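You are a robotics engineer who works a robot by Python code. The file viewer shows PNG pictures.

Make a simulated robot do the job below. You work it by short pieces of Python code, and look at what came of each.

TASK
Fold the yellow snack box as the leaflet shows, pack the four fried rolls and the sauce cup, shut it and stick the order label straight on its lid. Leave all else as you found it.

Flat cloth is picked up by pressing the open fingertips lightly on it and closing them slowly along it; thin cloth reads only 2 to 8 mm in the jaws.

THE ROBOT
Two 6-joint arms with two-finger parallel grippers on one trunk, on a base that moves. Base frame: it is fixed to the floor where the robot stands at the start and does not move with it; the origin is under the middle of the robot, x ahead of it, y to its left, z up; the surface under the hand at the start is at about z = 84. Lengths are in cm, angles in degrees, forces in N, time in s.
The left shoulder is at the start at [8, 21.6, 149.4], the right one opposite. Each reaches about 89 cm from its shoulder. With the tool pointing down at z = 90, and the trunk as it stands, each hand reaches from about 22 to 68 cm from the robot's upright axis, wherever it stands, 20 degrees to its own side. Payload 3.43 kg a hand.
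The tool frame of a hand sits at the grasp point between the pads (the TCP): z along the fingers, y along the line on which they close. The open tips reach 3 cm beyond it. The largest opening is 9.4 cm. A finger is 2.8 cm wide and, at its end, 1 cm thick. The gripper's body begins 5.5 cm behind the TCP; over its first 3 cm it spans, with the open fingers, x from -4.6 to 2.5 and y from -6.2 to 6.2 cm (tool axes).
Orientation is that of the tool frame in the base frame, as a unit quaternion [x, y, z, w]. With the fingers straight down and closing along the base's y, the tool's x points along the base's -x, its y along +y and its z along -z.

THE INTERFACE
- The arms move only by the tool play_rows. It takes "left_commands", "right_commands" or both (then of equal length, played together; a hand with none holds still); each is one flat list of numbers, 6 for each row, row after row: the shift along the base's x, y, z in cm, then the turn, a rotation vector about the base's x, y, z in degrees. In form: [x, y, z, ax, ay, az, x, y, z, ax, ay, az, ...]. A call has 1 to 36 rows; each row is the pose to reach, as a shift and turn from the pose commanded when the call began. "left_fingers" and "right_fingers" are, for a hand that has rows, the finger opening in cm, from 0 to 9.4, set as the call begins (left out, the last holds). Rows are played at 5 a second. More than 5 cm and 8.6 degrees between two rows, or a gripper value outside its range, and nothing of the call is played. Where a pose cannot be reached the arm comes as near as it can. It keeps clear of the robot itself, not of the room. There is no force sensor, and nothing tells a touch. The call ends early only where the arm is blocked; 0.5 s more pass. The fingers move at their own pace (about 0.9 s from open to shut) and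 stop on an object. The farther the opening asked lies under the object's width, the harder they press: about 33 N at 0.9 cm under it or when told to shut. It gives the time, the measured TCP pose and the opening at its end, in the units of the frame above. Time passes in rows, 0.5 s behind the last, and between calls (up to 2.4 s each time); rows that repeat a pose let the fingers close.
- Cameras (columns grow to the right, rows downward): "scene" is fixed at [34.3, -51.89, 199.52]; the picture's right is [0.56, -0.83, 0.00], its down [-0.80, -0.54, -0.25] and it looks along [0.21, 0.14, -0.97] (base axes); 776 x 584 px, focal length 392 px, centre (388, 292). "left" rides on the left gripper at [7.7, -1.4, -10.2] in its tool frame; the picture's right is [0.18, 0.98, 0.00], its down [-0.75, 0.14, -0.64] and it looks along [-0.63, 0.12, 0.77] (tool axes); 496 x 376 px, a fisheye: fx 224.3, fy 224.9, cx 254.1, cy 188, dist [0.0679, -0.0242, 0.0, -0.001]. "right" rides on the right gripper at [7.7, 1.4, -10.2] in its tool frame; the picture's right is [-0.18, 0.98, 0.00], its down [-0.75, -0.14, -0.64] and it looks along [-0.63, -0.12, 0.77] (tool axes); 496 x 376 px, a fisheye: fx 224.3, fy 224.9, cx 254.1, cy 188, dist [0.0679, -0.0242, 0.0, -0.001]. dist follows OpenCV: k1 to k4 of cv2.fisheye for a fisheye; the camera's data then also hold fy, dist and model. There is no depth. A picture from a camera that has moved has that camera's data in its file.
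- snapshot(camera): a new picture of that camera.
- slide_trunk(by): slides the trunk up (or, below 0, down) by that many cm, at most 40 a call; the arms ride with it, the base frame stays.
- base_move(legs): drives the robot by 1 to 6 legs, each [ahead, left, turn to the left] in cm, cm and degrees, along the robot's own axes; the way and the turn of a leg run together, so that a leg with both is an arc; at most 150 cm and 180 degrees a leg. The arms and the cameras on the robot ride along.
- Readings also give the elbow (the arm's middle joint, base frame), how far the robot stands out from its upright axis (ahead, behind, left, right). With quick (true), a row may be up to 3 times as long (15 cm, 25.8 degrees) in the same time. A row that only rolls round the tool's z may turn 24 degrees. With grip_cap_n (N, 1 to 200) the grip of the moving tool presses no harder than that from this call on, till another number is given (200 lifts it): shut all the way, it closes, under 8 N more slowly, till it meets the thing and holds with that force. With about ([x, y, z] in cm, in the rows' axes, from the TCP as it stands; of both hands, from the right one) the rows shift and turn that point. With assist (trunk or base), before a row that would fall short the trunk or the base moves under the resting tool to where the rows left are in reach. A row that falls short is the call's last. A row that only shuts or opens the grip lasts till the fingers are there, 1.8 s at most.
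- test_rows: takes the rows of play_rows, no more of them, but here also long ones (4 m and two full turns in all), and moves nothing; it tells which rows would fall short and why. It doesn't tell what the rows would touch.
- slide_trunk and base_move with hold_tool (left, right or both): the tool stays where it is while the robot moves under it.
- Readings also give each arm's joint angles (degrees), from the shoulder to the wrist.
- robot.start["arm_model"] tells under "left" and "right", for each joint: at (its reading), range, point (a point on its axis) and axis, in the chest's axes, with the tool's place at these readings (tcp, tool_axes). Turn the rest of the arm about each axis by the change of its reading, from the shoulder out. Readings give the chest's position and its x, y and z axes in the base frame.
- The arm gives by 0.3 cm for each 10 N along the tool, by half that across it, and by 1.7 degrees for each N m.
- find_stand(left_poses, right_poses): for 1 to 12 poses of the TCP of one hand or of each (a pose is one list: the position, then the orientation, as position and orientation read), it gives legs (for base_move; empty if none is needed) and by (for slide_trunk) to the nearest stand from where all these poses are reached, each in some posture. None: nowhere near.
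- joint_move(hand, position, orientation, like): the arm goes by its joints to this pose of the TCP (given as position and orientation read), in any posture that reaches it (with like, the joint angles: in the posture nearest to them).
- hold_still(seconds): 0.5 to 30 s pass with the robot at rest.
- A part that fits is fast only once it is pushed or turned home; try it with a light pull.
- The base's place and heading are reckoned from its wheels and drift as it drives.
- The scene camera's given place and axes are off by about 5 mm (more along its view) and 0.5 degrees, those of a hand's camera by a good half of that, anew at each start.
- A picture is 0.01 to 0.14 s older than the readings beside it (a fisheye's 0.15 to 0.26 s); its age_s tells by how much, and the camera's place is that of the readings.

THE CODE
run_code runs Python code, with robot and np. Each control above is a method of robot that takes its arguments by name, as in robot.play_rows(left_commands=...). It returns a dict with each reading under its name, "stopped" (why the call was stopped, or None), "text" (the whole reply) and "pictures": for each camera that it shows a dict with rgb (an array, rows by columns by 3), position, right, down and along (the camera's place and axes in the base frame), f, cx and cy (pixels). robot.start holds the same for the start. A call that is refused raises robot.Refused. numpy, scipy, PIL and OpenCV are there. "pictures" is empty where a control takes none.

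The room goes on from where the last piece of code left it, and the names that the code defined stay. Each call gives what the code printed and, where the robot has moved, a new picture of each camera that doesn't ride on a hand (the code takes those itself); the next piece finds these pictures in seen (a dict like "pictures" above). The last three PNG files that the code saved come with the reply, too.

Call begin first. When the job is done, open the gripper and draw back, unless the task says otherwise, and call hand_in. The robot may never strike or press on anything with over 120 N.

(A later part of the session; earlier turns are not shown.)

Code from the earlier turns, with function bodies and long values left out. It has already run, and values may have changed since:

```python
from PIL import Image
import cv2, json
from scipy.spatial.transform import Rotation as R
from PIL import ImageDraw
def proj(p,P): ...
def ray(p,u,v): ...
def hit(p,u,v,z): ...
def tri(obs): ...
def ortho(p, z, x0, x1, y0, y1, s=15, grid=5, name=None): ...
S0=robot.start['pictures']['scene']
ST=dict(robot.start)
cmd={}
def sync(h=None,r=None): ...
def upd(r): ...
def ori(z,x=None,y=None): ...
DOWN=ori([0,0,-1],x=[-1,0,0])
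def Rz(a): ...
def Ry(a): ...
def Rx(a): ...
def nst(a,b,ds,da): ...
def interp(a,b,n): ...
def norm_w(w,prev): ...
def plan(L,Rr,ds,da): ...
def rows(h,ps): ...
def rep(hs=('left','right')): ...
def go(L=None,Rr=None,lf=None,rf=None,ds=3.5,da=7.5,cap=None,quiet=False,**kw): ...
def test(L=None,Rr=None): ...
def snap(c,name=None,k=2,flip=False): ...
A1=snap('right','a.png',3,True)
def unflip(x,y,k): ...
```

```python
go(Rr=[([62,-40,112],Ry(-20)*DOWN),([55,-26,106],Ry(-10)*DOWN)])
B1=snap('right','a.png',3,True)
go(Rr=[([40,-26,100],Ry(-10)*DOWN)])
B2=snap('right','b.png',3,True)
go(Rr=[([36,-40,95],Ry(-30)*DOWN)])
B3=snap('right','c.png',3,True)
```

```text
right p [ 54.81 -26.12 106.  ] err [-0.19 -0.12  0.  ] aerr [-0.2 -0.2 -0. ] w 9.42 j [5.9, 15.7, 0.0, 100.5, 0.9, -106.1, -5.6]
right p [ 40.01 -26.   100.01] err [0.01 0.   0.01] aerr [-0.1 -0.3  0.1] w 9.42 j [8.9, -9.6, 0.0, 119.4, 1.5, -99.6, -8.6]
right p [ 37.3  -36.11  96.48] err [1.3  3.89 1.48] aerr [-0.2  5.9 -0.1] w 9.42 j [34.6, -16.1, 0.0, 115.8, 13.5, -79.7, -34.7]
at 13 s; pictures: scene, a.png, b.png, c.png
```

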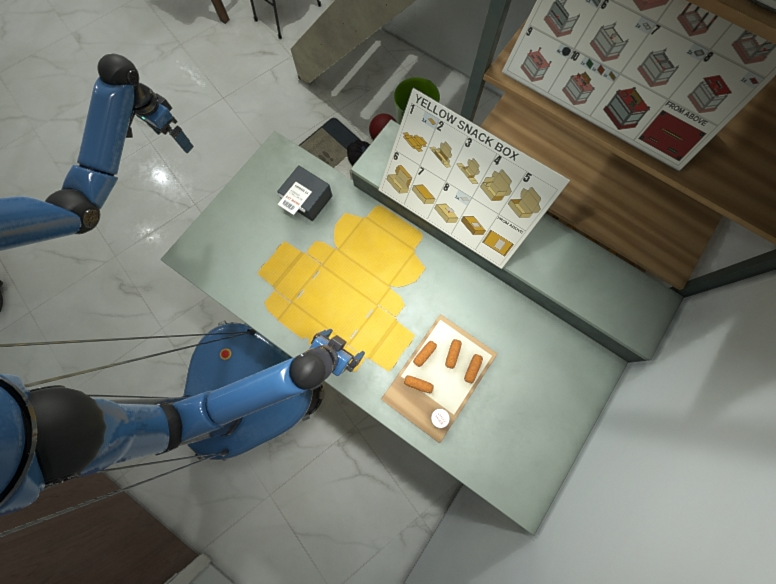

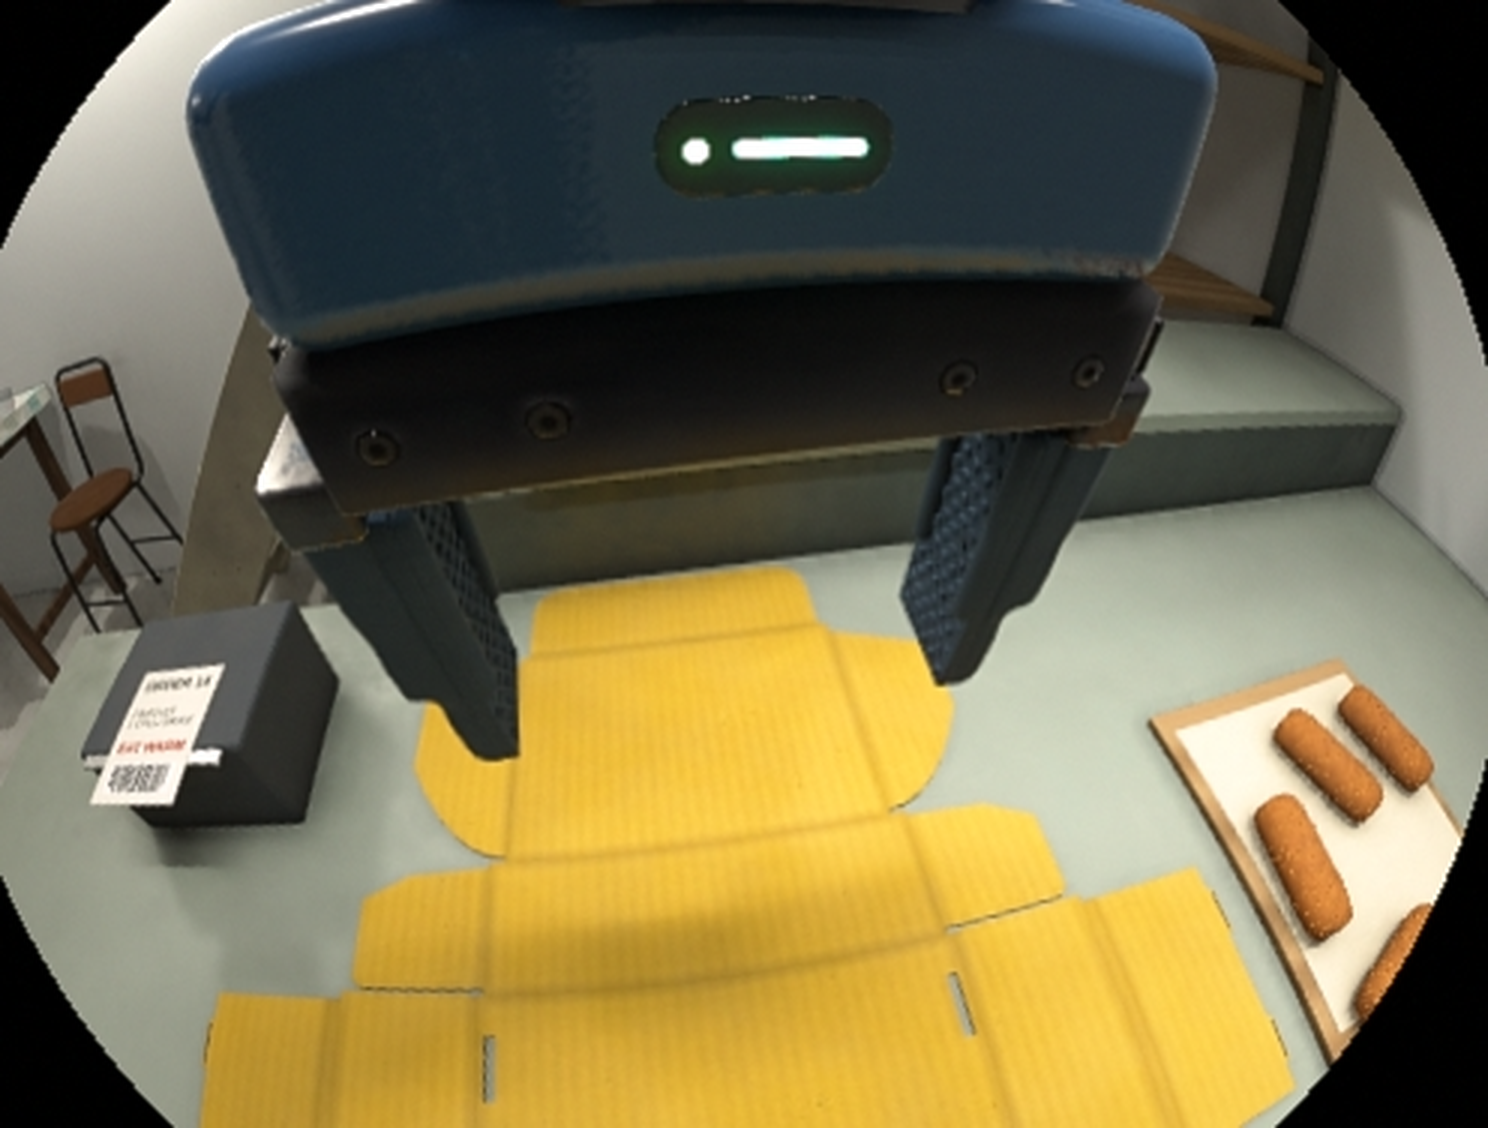

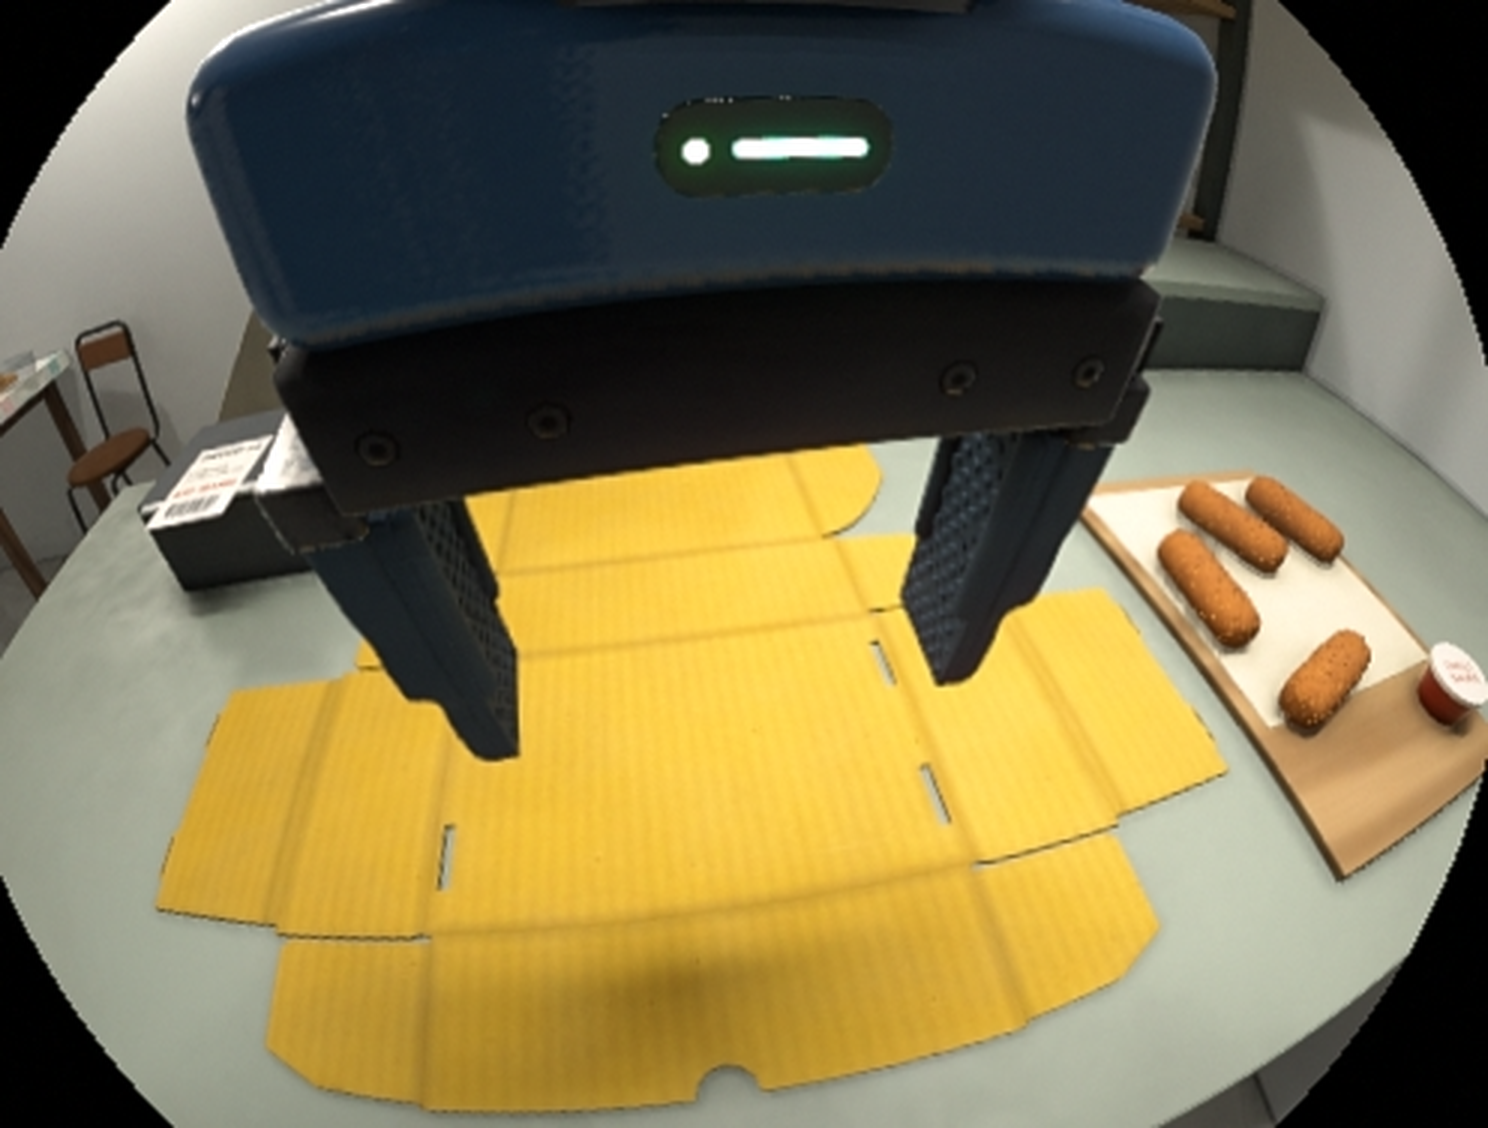

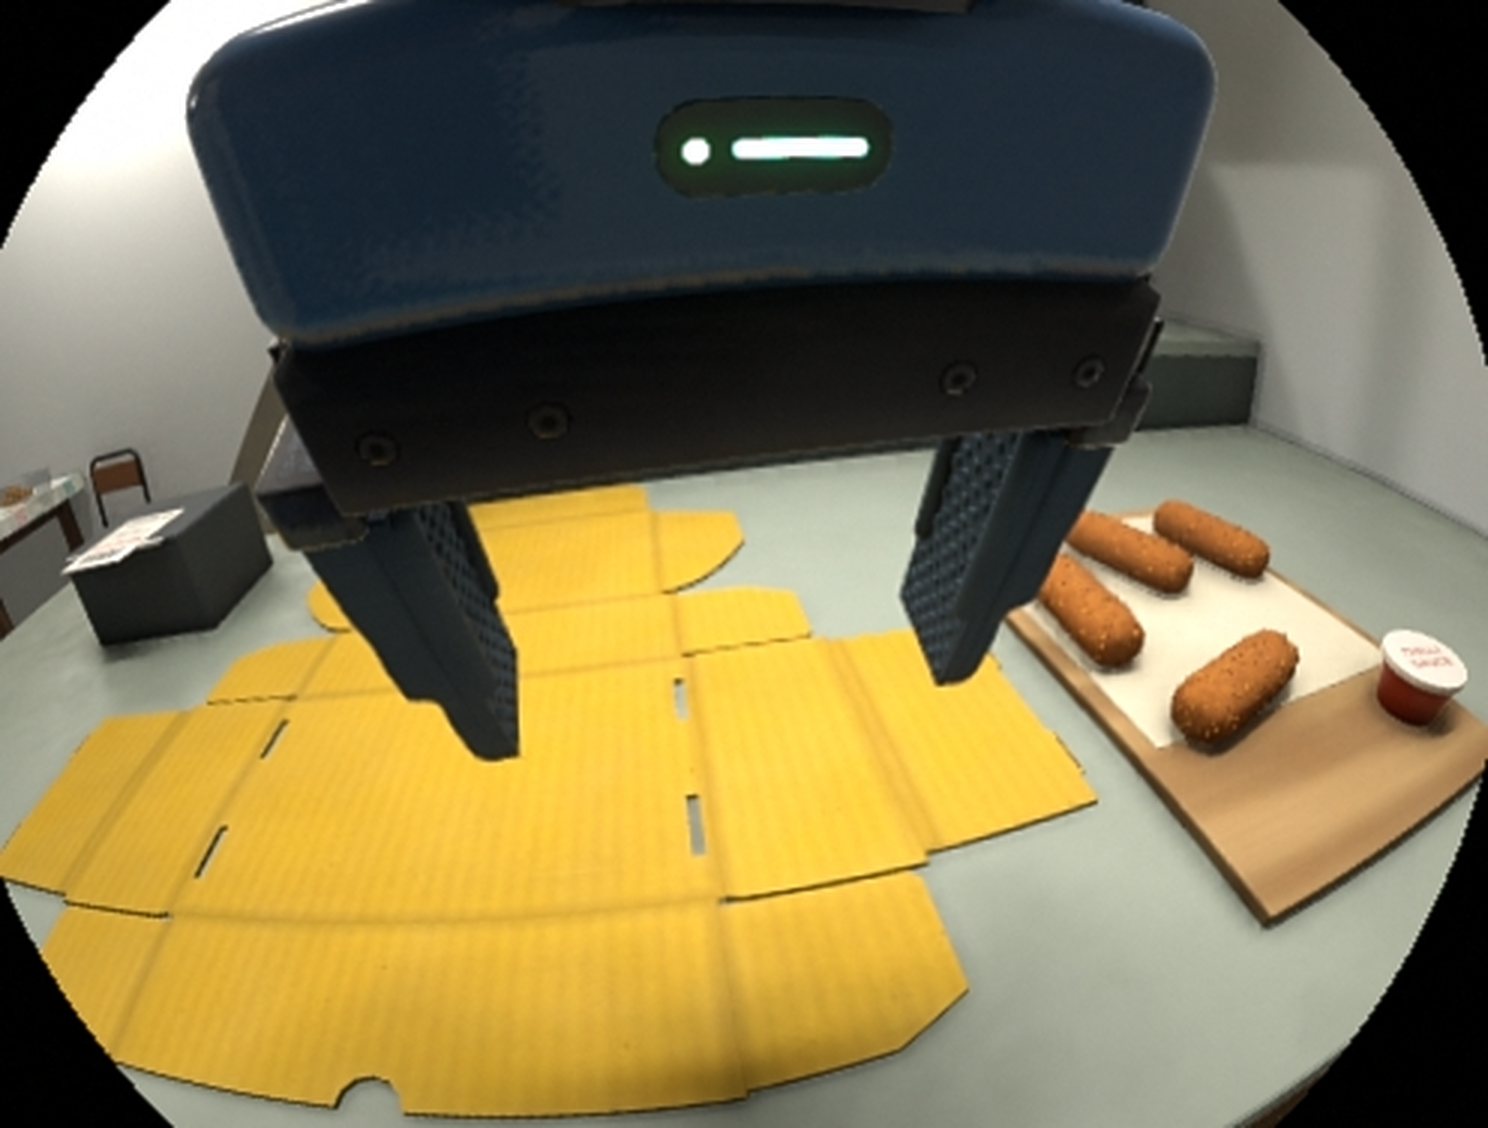

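```python
def upd(r):
    for k,v in r.items():
        if k not in('pictures',): ST[k]=v
sync('right')
test(Rr=[([36,-40,95],Ry(-30)*DOWN)])
U=lambda x,y:unflip(x,y,3)
pts={'slotR_back_top':[(B1,*U(953,972)),(B2,*U(876,642)),(B3,*U(679,679))],
'slotR_front_bot':[(B2,*U(946,823)),(B3,*U(700,855))],
'slotL_front_bot':[(B2,*U(442,889)),(B3,*U(199,877))],
'cornerR_inner_front':[(B2,*U(1227,771)),(B3,*U(1097,801))],
'earFR':[(B2,*U(1159,925)),(B3,*U(968,988))],
'cornerR_inner_back':[(B1,*U(1197,869)),(B2,*U(1103,589))],
'cornerL_inner_back':[(B1,*U(220,994)),(B2,*U(236,690))],
'notchL':[(B2,*U(696,1099)),(B3,*U(336,1106))],
'notchR':[(B2,*U(763,1091)),(B3,*U(404,1113))],
'board':[(B2,*U(1342,877)),(B3,*U(1268,922))],
}
for k,v in pts.items():
    X,e=tri(v);print(k,np.round(X,2),np.round(e,1))
```

```text
right hand would fall short: row 1 (row 1: the arm would meet the robot's body; short by 4.4 cm and 6.0 degrees; the last pose is in reach with the trunk moved by -15.0 cm; with assist the robot looks for a place from which the rows are in reach)
slotR_back_top [ 51.68 -35.47  84.08] [1.8 0.6 1.1]
slotR_front_bot [ 41.61 -35.18  83.69] [0.4 0.4]
slotL_front_bot [ 42.46 -14.58  83.68] [0.2 0.2]
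cornerR_inner_front [ 39.78 -50.15  83.42] [0.2 0.2]
earFR [ 34.46 -42.11  83.47] [0.6 0.8]
cornerR_inner_back [ 51.85 -49.4   84.68] [0.5 0.4]
cornerL_inner_back [54.15 -1.15 84.7 ] [1.9 1.7]
notchL [ 33.3  -23.45  83.71] [0.8 0.8]
notchR [ 33.17 -25.66  83.73] [0.7 0.7]
board [ 32.24 -52.91  83.36] [0.2 0.2]
at 13 s; pictures: scene
```

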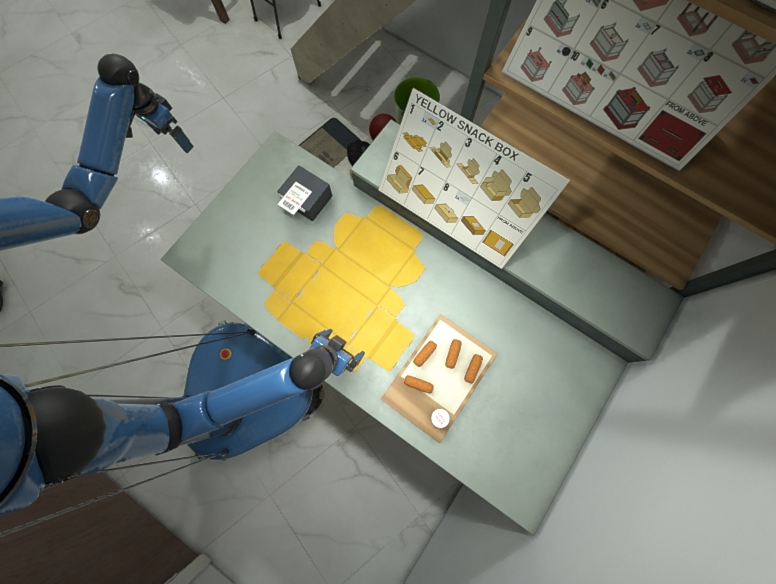

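```python
ortho(S0,0,-120,80,-150,80,s=5,grid=20,name='o.png')
go(Rr=[([34,-45,104],DOWN)])
robot.hold_still(seconds=0.5)
B4=snap('right','a.png',3,True)
```

```text
right p [ 34.   -44.63 103.42] err [ 0.    0.37 -0.58] aerr [-0.1 -1.7  0.2] w 9.42 j [42.1, 0.5, 0.0, 116.0, 1.1, -115.1, -41.7]
at 15 s; pictures: scene, o.png, a.png
```

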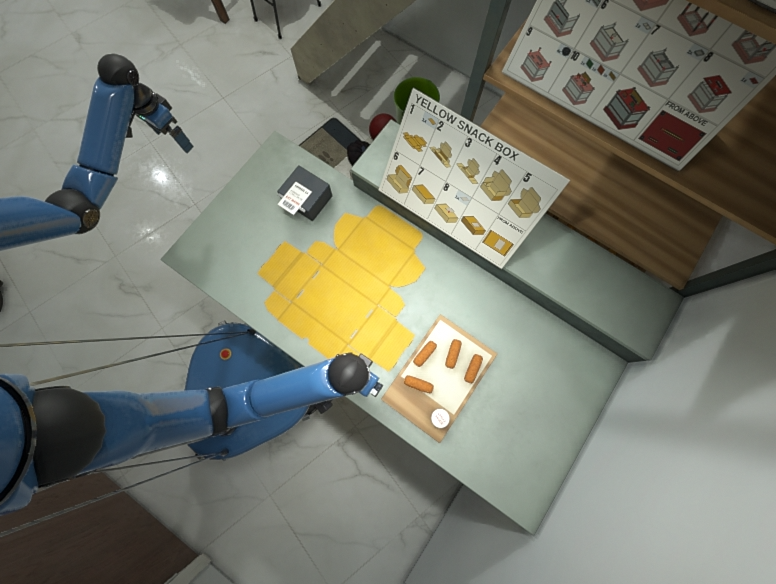

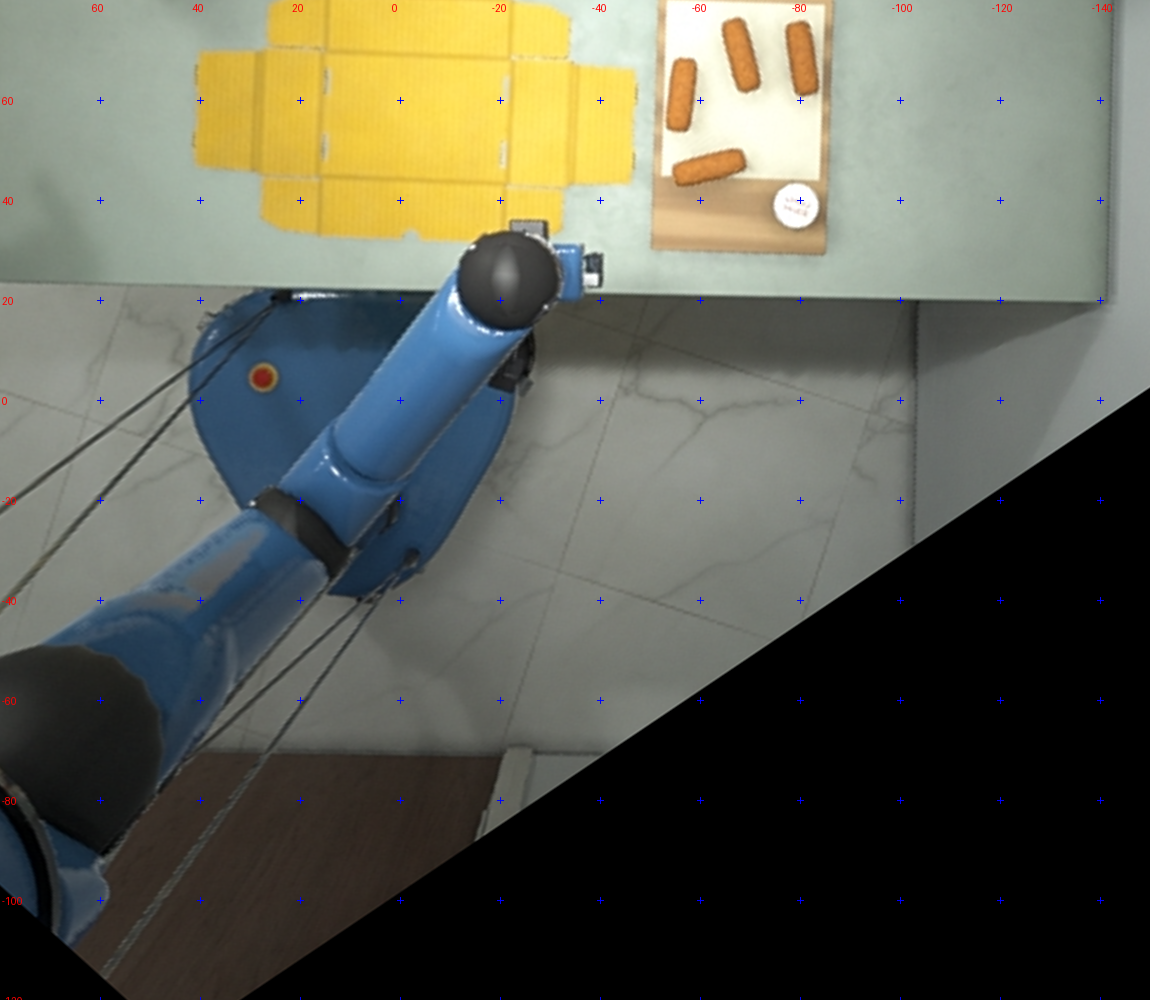

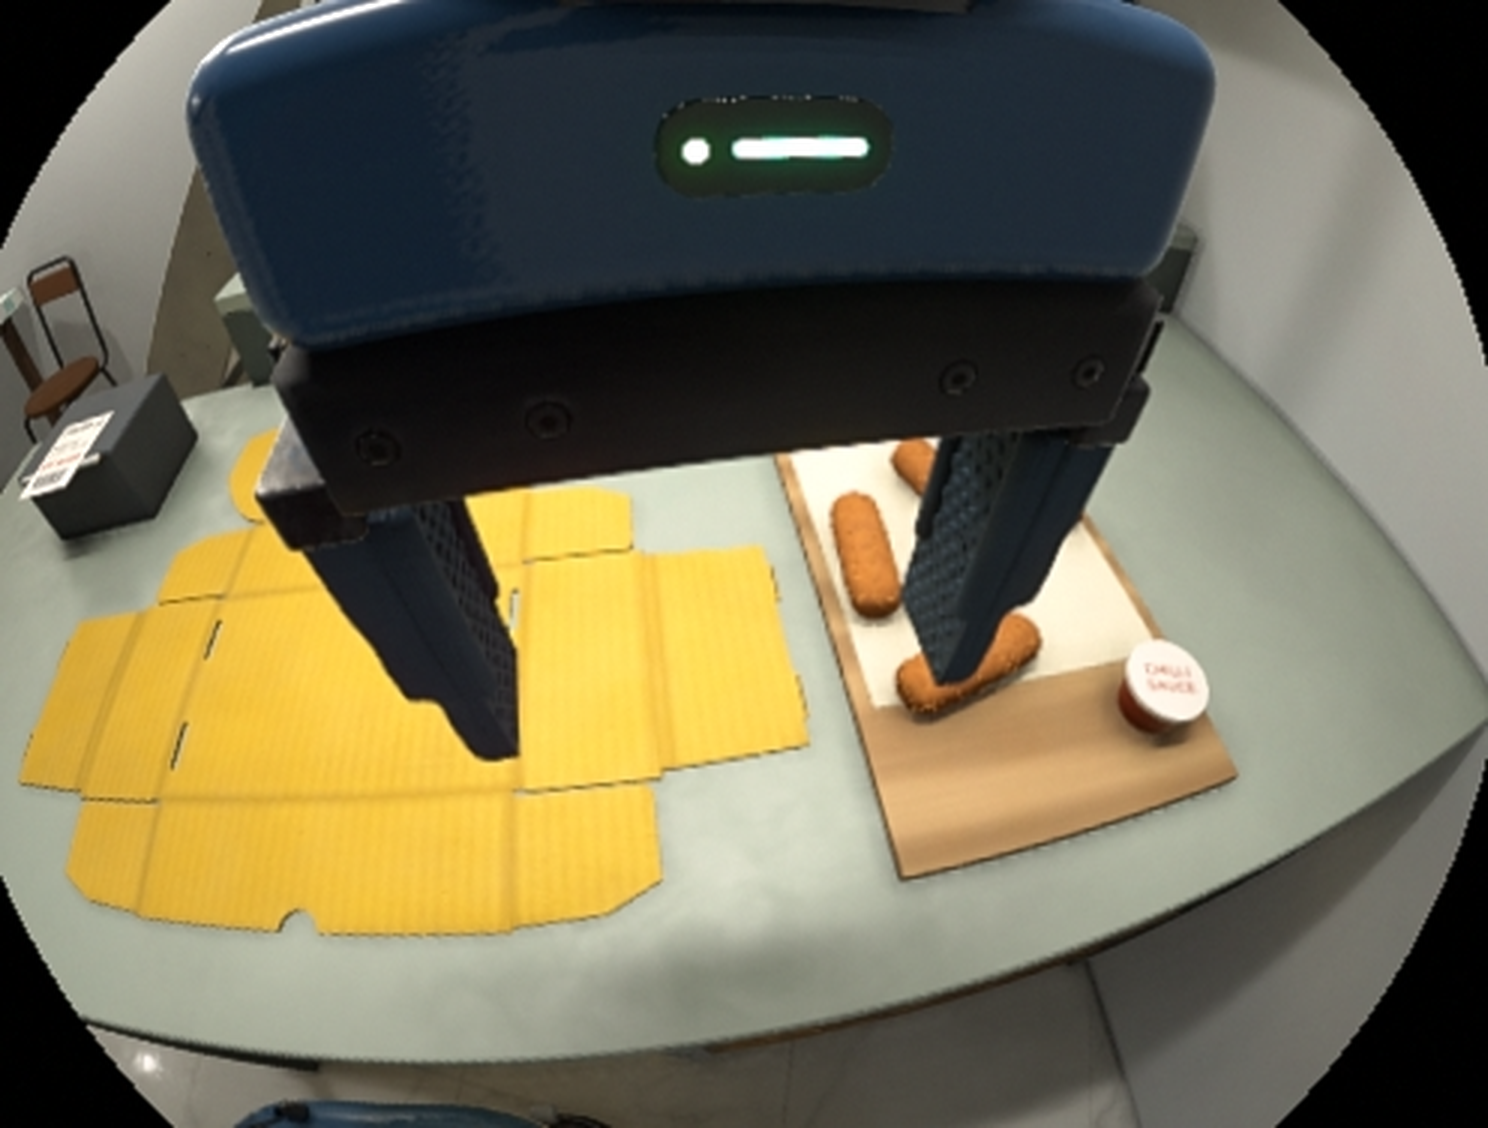

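```python
sync('right')
r=robot.base_move(legs=[[-5,-25,0]]);upd(r);print(r['text']);sync()
```

```text
time: 17.4
left_position: [52.69, 8.53, 106.36]
left_orientation: [0.002, 1.0, -0.001, 0.0]
left_grip_width: 9.38
left_joint angles: [14.3, 28.2, 0.0, 82.6, 0.0, -110.8, -14.3]
left_elbow: [22.62, 0.81, 119.26]
right_position: [28.43, -70.21, 103.67]
right_orientation: [0.003, 1.0, -0.002, 0.014]
right_grip_width: 9.42
right_joint angles: [42.0, 0.7, 0.0, 115.8, 1.1, -115.1, -41.6]
right_elbow: [5.66, -50.06, 113.56]
trunk travel left (down, up): [-82.5, 1.5]
robot x, y, heading: [-5.56, -25.49, -0.4]
stands out: [62.5, 37.7, 40.7, 50.5]
chest position: [-5.28, -25.46, 149.36]
chest axes: [[1.0, -0.0061, -0.0006], [0.0061, 1.0, -0.0018], [0.0006, 0.0018, 1.0]]
at 17 s; pictures: scene
```

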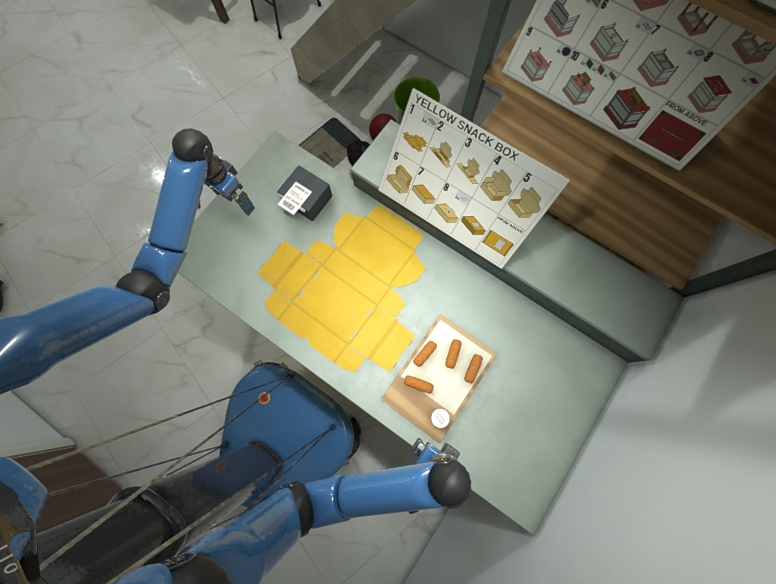

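```python
from scipy.optimize import least_squares
AM=robot.start['arm_model']
def fk(h,q,chest=None):
    m=AM[h];T=np.array(m['tcp'],float);Q=R.from_matrix(np.array(m['tool_axes']).T)
    pts=[np.array(p,float) for p in m['point']]
    for i in range(6,-1,-1):
        ax=np.array(m['axis'][i],float)
        if not ax.any(): continue
        r=R.from_rotvec(ax/np.linalg.norm(ax)*np.radians(q[i]-m['at'][i]));c=np.array(m['point'][i])
        T=c+r.apply(T-c);Q=r*Q
        for j in range(i+1,7): pts[j]=c+r.apply(pts[j]-c)
    cp=np.array(ST['chest position'] if chest is None else chest);C=R.from_matrix(np.array(ST['chest axes']).T)
    return cp+C.apply(T),C*Q,[cp+C.apply(p) for p in pts]
def ik(h,p,Q,q0=None,dz=0,dxy=(0,0)):
    m=AM[h];idx=[0,1,3,4,5,6];q0=np.array(ST[h+'_joint angles'] if q0 is None else q0,float)
    lo=np.array(m['range'])[idx,0];hi=np.array(m['range'])[idx,1]
    ch=np.array(ST['chest position'])+[dxy[0],dxy[1],dz]
    def f(x):
        q=np.zeros(7);q[idx]=x;T,Qq,_=fk(h,q,ch)
        return np.r_[T-p,np.degrees((Qq*Q.inv()).as_rotvec())*0.3]
    s=least_squares(f,np.clip(q0[idx],lo+.1,hi-.1),bounds=(lo,hi),max_nfev=40)
    q=np.zeros(7);q[idx]=s.x
    return np.round(q,0),round(float(np.linalg.norm(s.fun)),2)
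print(fk('left',ST['left_joint angles'])[0],ST['left_position'])
for dz in (0,-6,-12):
    print('dz',dz)
    for p in [(32,-25,87),(40,-25,87),(47,-25,87),(54,-25,87),(60,-25,87),(47,-45,87),(47,-25,98),(35,-25,98),(60,-35,100)]:
        print(p,ik('right',np.array(p),DOWN,dz=dz))
```

```text
[ 52.67521607   8.37213949 106.41357606] [52.69, 8.53, 106.36]
dz 0
(32, -25, 87) (array([-37.,   3.,   0.,  83.,   0., -86.,  37.]), 0.0)
(40, -25, 87) (array([-31.,  14.,   0.,  69.,   0., -83.,  31.]), 0.0)
(47, -25, 87) (array([-27.,  27.,   0.,  49.,   0., -76.,  26.]), 0.0)
(54, -25, 87) (array([-24.,  47.,   0.,  12.,   0., -57.,  23.]), 1.12)
(60, -25, 87) (array([-21.,  48.,   0.,  12.,   0., -51.,  21.]), 4.47)
(47, -45, 87) (array([ -3.,  16.,   0.,  66.,   0., -82.,   3.]), 0.0)
(47, -25, 98) (array([-27.,  23.,   0.,  75.,   0., -98.,  26.]), 0.0)
(35, -25, 98) (array([ -35.,    6.,    0.,   99.,    0., -105.,   34.]), 0.0)
(60, -35, 100) (array([-12.,  42.,   0.,  46.,   0., -89.,  12.]), 0.0)
dz -6
(32, -25, 87) (array([-37.,   2.,   0.,  95.,   0., -97.,  37.]), 0.0)
(40, -25, 87) (array([-31.,  13.,   0.,  82.,   0., -94.,  31.]), 0.0)
(47, -25, 87) (array([-27.,  24.,   0.,  65.,   0., -89.,  26.]), 0.0)
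(54, -25, 87) (array([-24.,  39.,   0.,  40.,   0., -78.,  23.]), 0.0)
(60, -25, 87) (array([-21.,  53.,   0.,  12.,   0., -61.,  21.]), 2.01)
(47, -45, 87) (array([ -3.,  14.,   0.,  79.,   0., -94.,   3.]), 0.0)
(47, -25, 98) (array([ -27.,   24.,    0.,   84.,    0., -109.,   26.]), 0.0)
(35, -25, 98) (array([ -35.,    8.,    0.,  107.,    0., -115.,   34.]), 0.18)
(60, -35, 100) (array([ -12.,   42.,    0.,   58.,    0., -100.,   12.]), 0.0)
dz -12
(32, -25, 87) (array([ -37.,    3.,    0.,  105.,    0., -108.,   37.]), 0.0)
(40, -25, 87) (array([ -31.,   13.,    0.,   92.,    0., -105.,   31.]), 0.0)
(47, -25, 87) (array([ -27.,   23.,    0.,   77.,    0., -100.,   26.]), 0.0)
(54, -25, 87) (array([-24.,  36.,   0.,  56.,   0., -92.,  23.]), 0.0)
(60, -25, 87) (array([-21.,  58.,   0.,  12.,   0., -71.,  21.]), 0.01)
(47, -45, 87) (array([  -3.,   15.,    0.,   89.,    0., -104.,    3.]), 0.0)
(47, -25, 98) (array([ -27.,   26.,    0.,   92.,    0., -115.,   26.]), 1.05)
(35, -25, 98) (array([ -35.,    7.,    0.,  117.,    0., -115.,   34.]), 3.2)
(60, -35, 100) (array([ -12.,   43.,    0.,   66.,    0., -109.,   12.]), 0.0)
at 17 s; pictures: none, as the robot has not moved
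```

```python
r=robot.slide_trunk(by=-6);upd(r);sync()
def hold(t=0.5):
    r=robot.hold_still(seconds=t);upd(r)
def pos(h): return np.array(ST[h+'_position'])
def rot(h): return R.from_quat(ST[h+'_orientation'])
def mv(h,W,f=None,**k):
    return go(L=W,lf=f,**k) if h=='left' else go(Rr=W,rf=f,**k)
mv('right',[([31,-47,96],DOWN)],f=0)
mv('right',[([31,-47,88.5],DOWN)])
print(ST['text'])
for z in np.arange(87.6,86.1,-0.2):
    mv('right',[[31,-47,z]],quiet=True)
    e=pos('right')-cmd['right'][0]
    print(round(z,2),pos('right'),np.round(e,2),ST['chest position'])
    if e[2]>0.35: break
mv('right',[[31,-47,89]])
```

```text
right p [ 30.85 -47.03  95.93] err [-0.15 -0.03 -0.07] aerr [-0.3 -0.  -0.1] w 0.01 j [-1.0, -9.4, 0.0, 123.1, -0.4, -113.7, 0.6]
right p [ 31.14 -47.02  88.26] err [ 0.14 -0.02 -0.24] aerr [ 0.  -0.1  0. ] w 0.01 j [-0.9, -11.4, 0.0, 111.3, 0.1, -99.8, 0.6]
time: 21.7
left_position: [52.53, 8.25, 100.3]
left_orientation: [0.004, 1.0, 0.0, 0.001]
left_grip_width: 9.38
left_joint angles: [14.3, 28.2, 0.0, 82.6, 0.0, -110.8, -14.3]
left_elbow: [22.42, 0.85, 113.21]
right_position: [31.14, -47.02, 88.26]
right_orientation: [0.0, 1.0, 0.0, 0.001]
right_grip_width: 0.01
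right_joint angles: [-0.9, -11.4, 0.0, 111.3, 0.1, -99.8, 0.6]
right_elbow: [-1.17, -47.39, 107.18]
right joints allow a turn about the tool's z of: [170.0, -170.0]
trunk travel left (down, up): [-76.5, 7.5]
robot x, y, heading: [-5.57, -25.52, -0.4]
stands out: [62.4, 37.7, 40.5, 37.5]
chest position: [-5.38, -25.61, 143.22]
chest axes: [[1.0, -0.0063, -0.0002], [0.0063, 1.0, 0.0], [0.0002, 0.0, 1.0]]
87.6 [ 30.78 -46.89  87.41] [-0.22  0.11 -0.19] [-5.38, -25.61, 143.22]
87.4 [ 30.87 -46.9   87.23] [-0.13  0.1  -0.17] [-5.38, -25.61, 143.22]
87.2 [ 30.92 -46.99  87.01] [-0.08  0.01 -0.19] [-5.38, -25.61, 143.22]
87.0 [ 31.02 -47.06  87.  ] [ 0.02 -0.06  0.  ] [-5.4, -25.6, 143.23]
86.8 [ 31.02 -47.06  87.  ] [ 0.02 -0.06  0.2 ] [-5.54, -25.56, 143.27]
86.6 [ 31.02 -47.06  87.  ] [ 0.02 -0.06  0.4 ] [-5.52, -25.53, 143.27]
right p [ 31.06 -46.99  88.84] err [ 0.06  0.01 -0.16] aerr [ 0.  -0.1  0. ] w 0.01 j [-0.9, -11.4, 0.0, 112.2, 0.1, -100.7, 0.6]
at 25 s; pictures: scene
```

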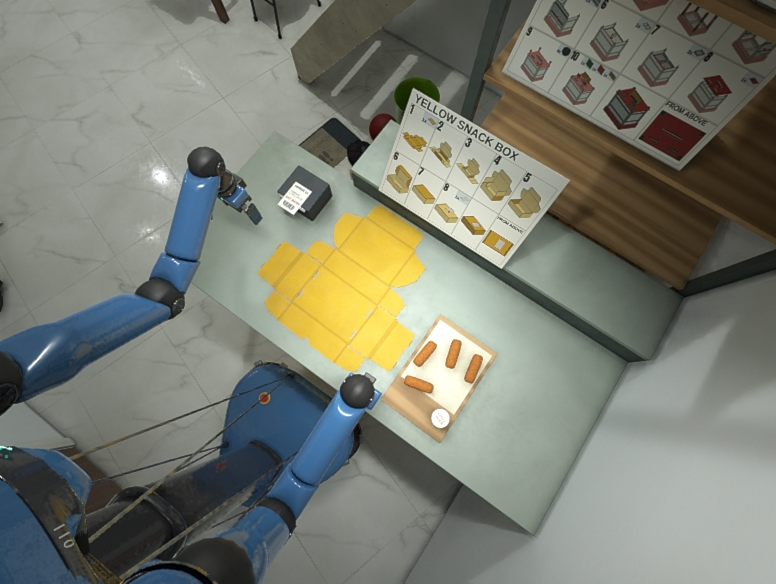

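```python
def settle(hs=('left','right'),t=0.8):
    hold(t)
    for h in hs: sync(h)
def shot(h,name=None,k=2,flip=True,t=0.6):
    if t: hold(t)
    p=snap(h,name,k,flip);p['tp']=pos(h);p['tr']=rot(h);p['hand']=h;p['w']=ST[h+'_grip_width']
    return p
settle()
CR=[]
mv('right',[([40,-40,97],Ry(-5)*DOWN)],f=9.4)
for p,Q in [([42,-30,97],Ry(-5)*DOWN),([54,-28,99],Ry(-5)*DOWN),([47,-28,96],Rz(70)*DOWN),([47,-32,96],Rz(-70)*DOWN),([45,-42,97],Rz(20)*Ry(-20)*DOWN)]:
    mv('right',[(p,Q)]);CR.append(shot('right'))
mv('right',[([36,-50,97],Ry(-10)*DOWN)])
CL=[]
for p,Q in [([54,-22,99],Ry(-5)*DOWN),([42,-20,97],Ry(-5)*DOWN),([47,-22,96],Rz(-70)*DOWN),([47,-18,96],Rz(70)*DOWN),([45,-8,97],Rz(-20)*Ry(-20)*DOWN)]:
    mv('left',[(p,Q)]);CL.append(shot('left'))
def sheet(ims,n,name):
    w,h=ims[0].size;m=(len(ims)+n-1)//n;S=Image.new('RGB',(w*n,h*m))
    for i,im in enumerate(ims): S.paste(im,((i%n)*w,(i//n)*h))
    S.save(name)
sheet([ortho(p,84.15,28,85,-55,5,s=9) for p in CR],3,'a.png')
sheet([ortho(p,84.15,28,85,-55,5,s=9) for p in CL],3,'b.png')
```

```text
right p [ 39.79 -39.97  96.98] err [-0.21  0.03 -0.02] aerr [-0.2  0.2 -0.1] w 9.41 j [-12.0, 3.7, 0.0, 111.2, -1.3, -110.3, 11.2]
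right p [ 41.77 -29.83  97.29] err [-0.23  0.17  0.29] aerr [ 0.1  0.2 -0.2] w 9.41 j [-25.1, 11.2, 0.0, 102.1, -2.1, -108.7, 24.1]
right p [ 53.66 -27.92  98.99] err [-0.34  0.08 -0.01] aerr [ 0.2  0.2 -0.2] w 9.41 j [-21.6, 30.5, 0.0, 76.3, -1.6, -102.1, 20.9]
right p [ 46.67 -27.86  96.06] err [-0.33  0.14  0.06] aerr [0.1 0.2 0.2] w 9.41 j [-23.9, 21.7, 0.0, 84.9, 0.2, -106.8, -46.7]
right p [ 46.78 -32.03  96.08] err [-0.22 -0.03  0.08] aerr [0.2 0.  0. ] w 9.41 j [-19.3, 19.2, 0.0, 88.7, 0.1, -107.8, 88.9]
right p [ 44.74 -42.01  96.94] err [-0.26 -0.01 -0.06] aerr [-0.1  0.1  0.3] w 9.41 j [-4.8, 2.3, 0.0, 110.8, 5.4, -93.9, -14.7]
right p [ 35.82 -49.82  97.23] err [-0.18  0.18  0.23] aerr [0.1 0.1 0.2] w 9.41 j [4.7, -6.3, 0.0, 122.0, 1.0, -105.8, -4.9]
left p [ 54.12 -22.    99.17] err [0.12 0.   0.17] aerr [ 0.1  0.2 -0.1] w 9.38 j [-19.6, 30.0, 0.0, 77.0, -1.8, -102.4, 19.4]
left p [ 41.95 -20.08  96.98] err [-0.05 -0.08 -0.02] aerr [ 0.   0.2 -0. ] w 9.38 j [-22.9, 10.2, 0.0, 103.2, -2.0, -108.8, 22.4]
left p [ 46.96 -22.1   96.06] err [-0.04 -0.1   0.06] aerr [0.1 0.1 0.4] w 9.38 j [-21.7, 20.7, 0.0, 86.6, -0.1, -107.4, -47.7]
left p [ 47.05 -17.97  95.99] err [ 0.05  0.03 -0.01] aerr [0. 0. 0.] w 9.38 j [-17.0, 18.5, 0.0, 89.7, 0.0, -108.2, 87.4]
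left p [45.   -7.87 97.09] err [0.   0.13 0.09] aerr [-0.2  0.   0.1] w 9.38 j [-1.8, 2.2, 0.0, 111.1, 6.2, -94.2, -16.2]
at 61 s; pictures: scene, a.png, b.png
```

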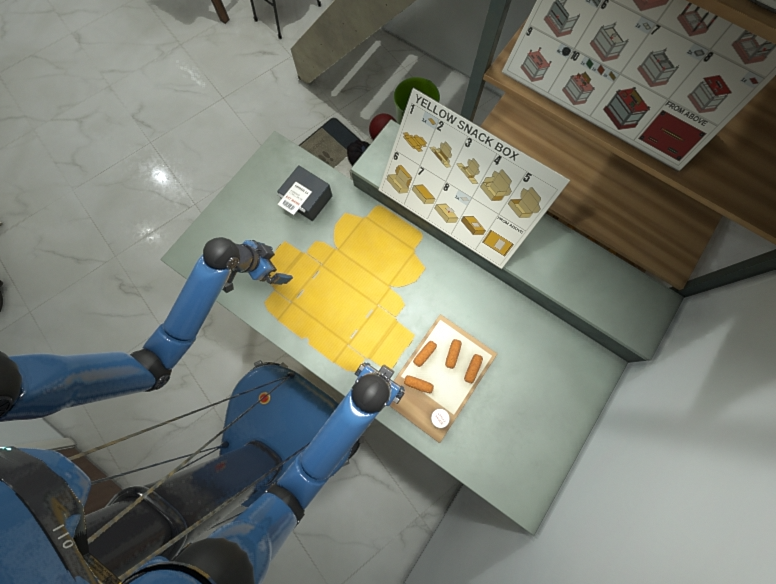

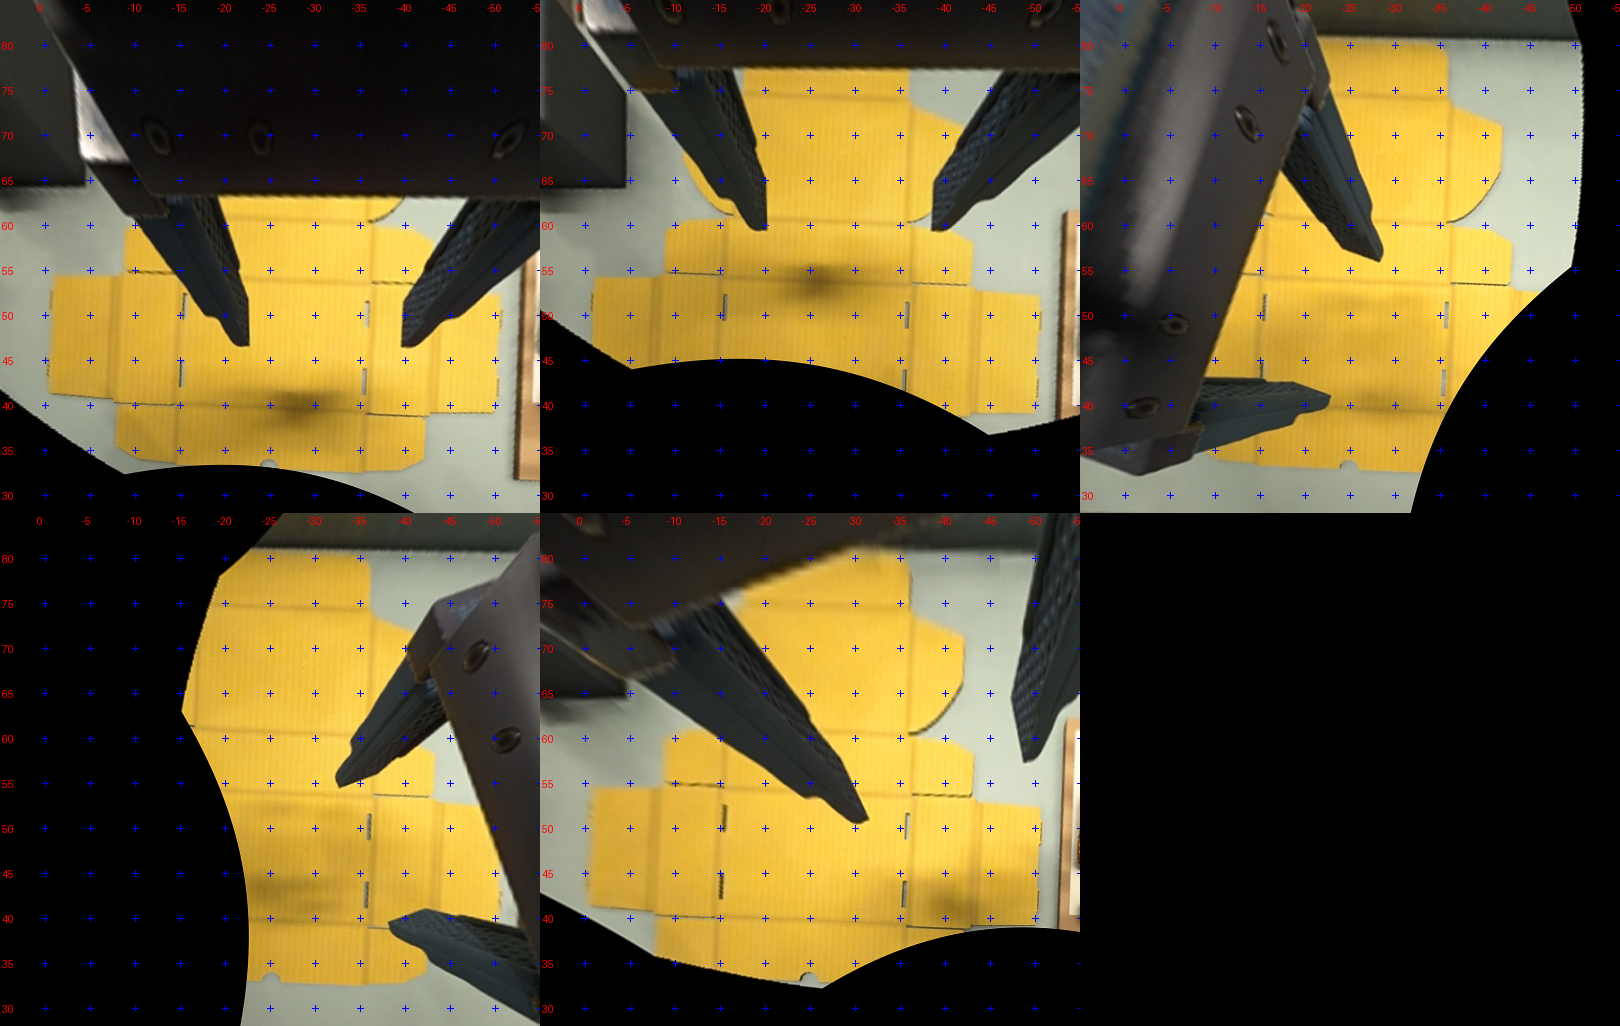

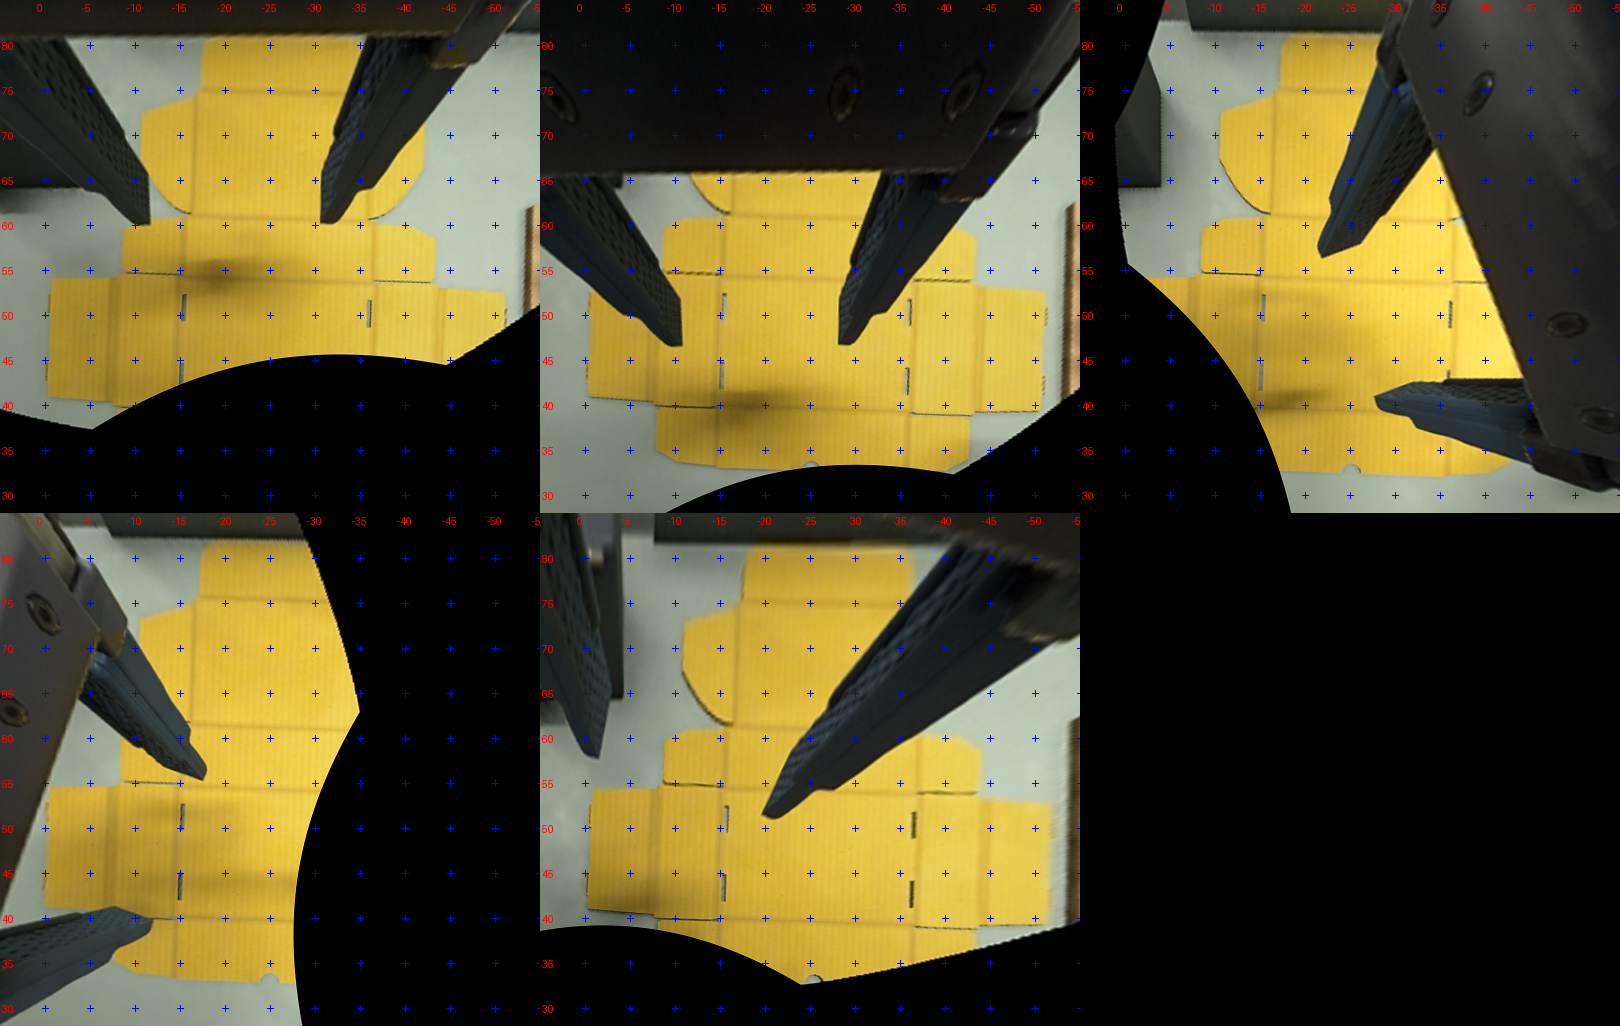

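```python
ZC=84.15
CAL={'left':np.zeros(6),'right':np.zeros(6),'scene':np.zeros(6)}
def corr(p,c):
    M=np.stack([p['right'],p['down'],p['along']],1)
    u,_,vt=np.linalg.svd(M);M=u@vt
    q=dict(p);q['position']=p['position']+M@c[:3]
    M2=M@R.from_rotvec(np.radians(c[3:6])).as_matrix()
    q['right'],q['down'],q['along']=M2.T
    return q
def patch(p,c,h,s=20,z=ZC):
    n=int(2*h*s)+1;a=(np.arange(n)-n//2)/s
    XX,YY=np.meshgrid(c[0]+a,c[1]+a,indexing='ij')
    uv=proj(p,np.stack([XX,YY,np.full_like(XX,z)],-1)).astype(np.float32)
    return cv2.remap(p['rgb'],uv[...,0],uv[...,1],cv2.INTER_CUBIC).astype(np.float32)
def yel(a): return (a[...,0]-a[...,2])/(a[...,0]+a[...,2]+1)
feats=[(51,-15.4),(43.5,-15.1),(50.1,-35.9),(42.6,-35.5),(54.4,-0.9),(41.2,-0.5),(52.4,-50.7),(39.2,-50.3),(54.7,-8.6),(53.4,-43.1),(39,-42.6),(40.4,-7.6),(33.5,-24.8),(35.4,-7.8),(34.2,-42.2),(61.2,-15.8),(60.3,-36.2),(59.8,-9),(58.3,-43.2),(74.8,-16.8),(74,-36.3),(72.7,-10.9),(71,-42),(54.5,-14.8),(53.6,-36.6),(40.1,-14.2),(39,-36)]
views=CR+CL+[S0];vh=['right']*5+['left']*5+['scene']
CAL['scene']=np.zeros(6)
def observe():
    obs=[]
    for k,f in enumerate(feats):
        c=[]
        for i,p in enumerate(views):
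            q=corr(p,CAL[vh[i]]);a=patch(q,f,1.9)
            dark=cv2.erode((a[...,0]<70).astype(np.uint8),np.ones((7,7)))
            if dark.sum()>0: continue
            d=np.array([*f,ZC])-q['position'];res=abs(d[2])/np.linalg.norm(d)**2*(1.75 if vh[i]=='scene' else 1)
            c.append((res,i,q))
        if len(c)<2: continue
        c.sort(key=lambda t:-t[0]);T=cv2.GaussianBlur(yel(patch(c[0][2],f,1.5)),(0,0),2)
        for res,i,q in c:
            I=cv2.GaussianBlur(yel(patch(q,f,2.5)),(0,0),2)
            m=cv2.matchTemplate(I,T,cv2.TM_CCOEFF_NORMED);_,mx,_,l=cv2.minMaxLoc(m)
            if mx<0.8 or min(l)==0 or max(l)==40: continue
            P=np.array([f[0]+(l[1]-20)/20,f[1]+(l[0]-20)/20,ZC])
            obs.append((k,i,proj(q,P)))
    return obs
# rough scene shift first
M=np.stack([S0['right'],S0['down'],S0['along']],1);CAL['scene'][:3]=M.T@np.array([-0.4,-1.7,0])
for it in range(2):
    obs=observe();nf=len(feats)
    def res(x):
        C={'left':x[:6],'right':x[6:12],'scene':x[12:18]};F=x[18:18+2*nf].reshape(-1,2);N=x[18+2*nf:].reshape(-1,6)
        Q=[corr(p,C[vh[i]]+(N[i] if i<10 else 0)) for i,p in enumerate(views)]
        e=[(proj(Q[i],[*F[k],ZC])-uv)/0.6 for k,i,uv in obs]
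        return np.r_[np.ravel(e),x[:12]/0.35,x[12:18]/0.7,(F-np.array(feats)).ravel()/3,(N/[.04,.04,.04,.08,.08,.08]).ravel()]
    x0=np.r_[CAL['left'],CAL['right'],CAL['scene'],np.ravel(feats),np.zeros(60)]
    s=least_squares(res,x0,loss='soft_l1')
    CAL={'left':s.x[:6],'right':s.x[6:12],'scene':s.x[12:18]}
    print(len(obs),np.sqrt(np.mean(s.fun[:2*len(obs)]**2))*0.6,{k:np.round(v,2) for k,v in CAL.items()})
def mosaic(ps,z,x0,x1,y0,y1,s):
    acc=0;W=0
    for q in ps:
        o=np.array(ortho(q,z,x0,x1,y0,y1,s=s,grid=0)).astype(float)
        bad=cv2.dilate(cv2.erode((o[...,0]<75).astype(np.uint8),np.ones((9,9))),np.ones((25,25)))
        XX,YY=np.meshgrid(x1-np.arange(o.shape[0])/s,y1-np.arange(o.shape[1])/s,indexing='ij')
        d2=(XX-q['position'][0])**2+(YY-q['position'][1])**2+(z-q['position'][2])**2
        w=(1-bad)*(500/d2)**4
        acc=acc+o*w[...,None];W=W+w
    return Image.fromarray((acc/(W[...,None]+1e-12)).clip(0,255).astype(np.uint8))
def addgrid(im,x0,x1,y0,y1,s,grid=5):
    d=ImageDraw.Draw(im)
    for x in np.arange(np.ceil(x0/grid)*grid,x1,grid):
        d.text((2,(x1-x)*s-5),'%g'%x,fill=(255,0,0))
        for y in np.arange(np.ceil(y0/grid)*grid,y1,grid):
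            cx,cy=(y1-y)*s,(x1-x)*s
            d.line([cx-3,cy,cx+3,cy],fill=(0,0,255));d.line([cx,cy-3,cx,cy+3],fill=(0,0,255))
    for y in np.arange(np.ceil(y0/grid)*grid,y1,grid): d.text(((y1-y)*s-8,2),'%g'%y,fill=(255,0,0))
    return im
MV=[corr(p,CAL[vh[i]]) for i,p in enumerate(views[:10])]
addgrid(mosaic(MV,ZC,30,84,-53,2,25),30,84,-53,2,25).save('a.png')
```

```text
129 0.30610252208332006 {'left': array([ 0.14, -0.05,  0.1 , -0.04, -0.11,  0.32]), 'right': array([-0.03,  0.05, -0.33, -0.08,  0.1 , -0.15]), 'scene': array([ 0.29,  0.05, -0.09, -0.6 ,  0.42, -0.11])}
134 0.3059947255395502 {'left': array([ 0.11, -0.05,  0.1 , -0.05, -0.06,  0.37]), 'right': array([ 0.  ,  0.07, -0.33, -0.06,  0.06, -0.13]), 'scene': array([ 0.33,  0.09, -0.16, -0.57,  0.41, -0.1 ])}
at 61 s; pictures: a.png
```

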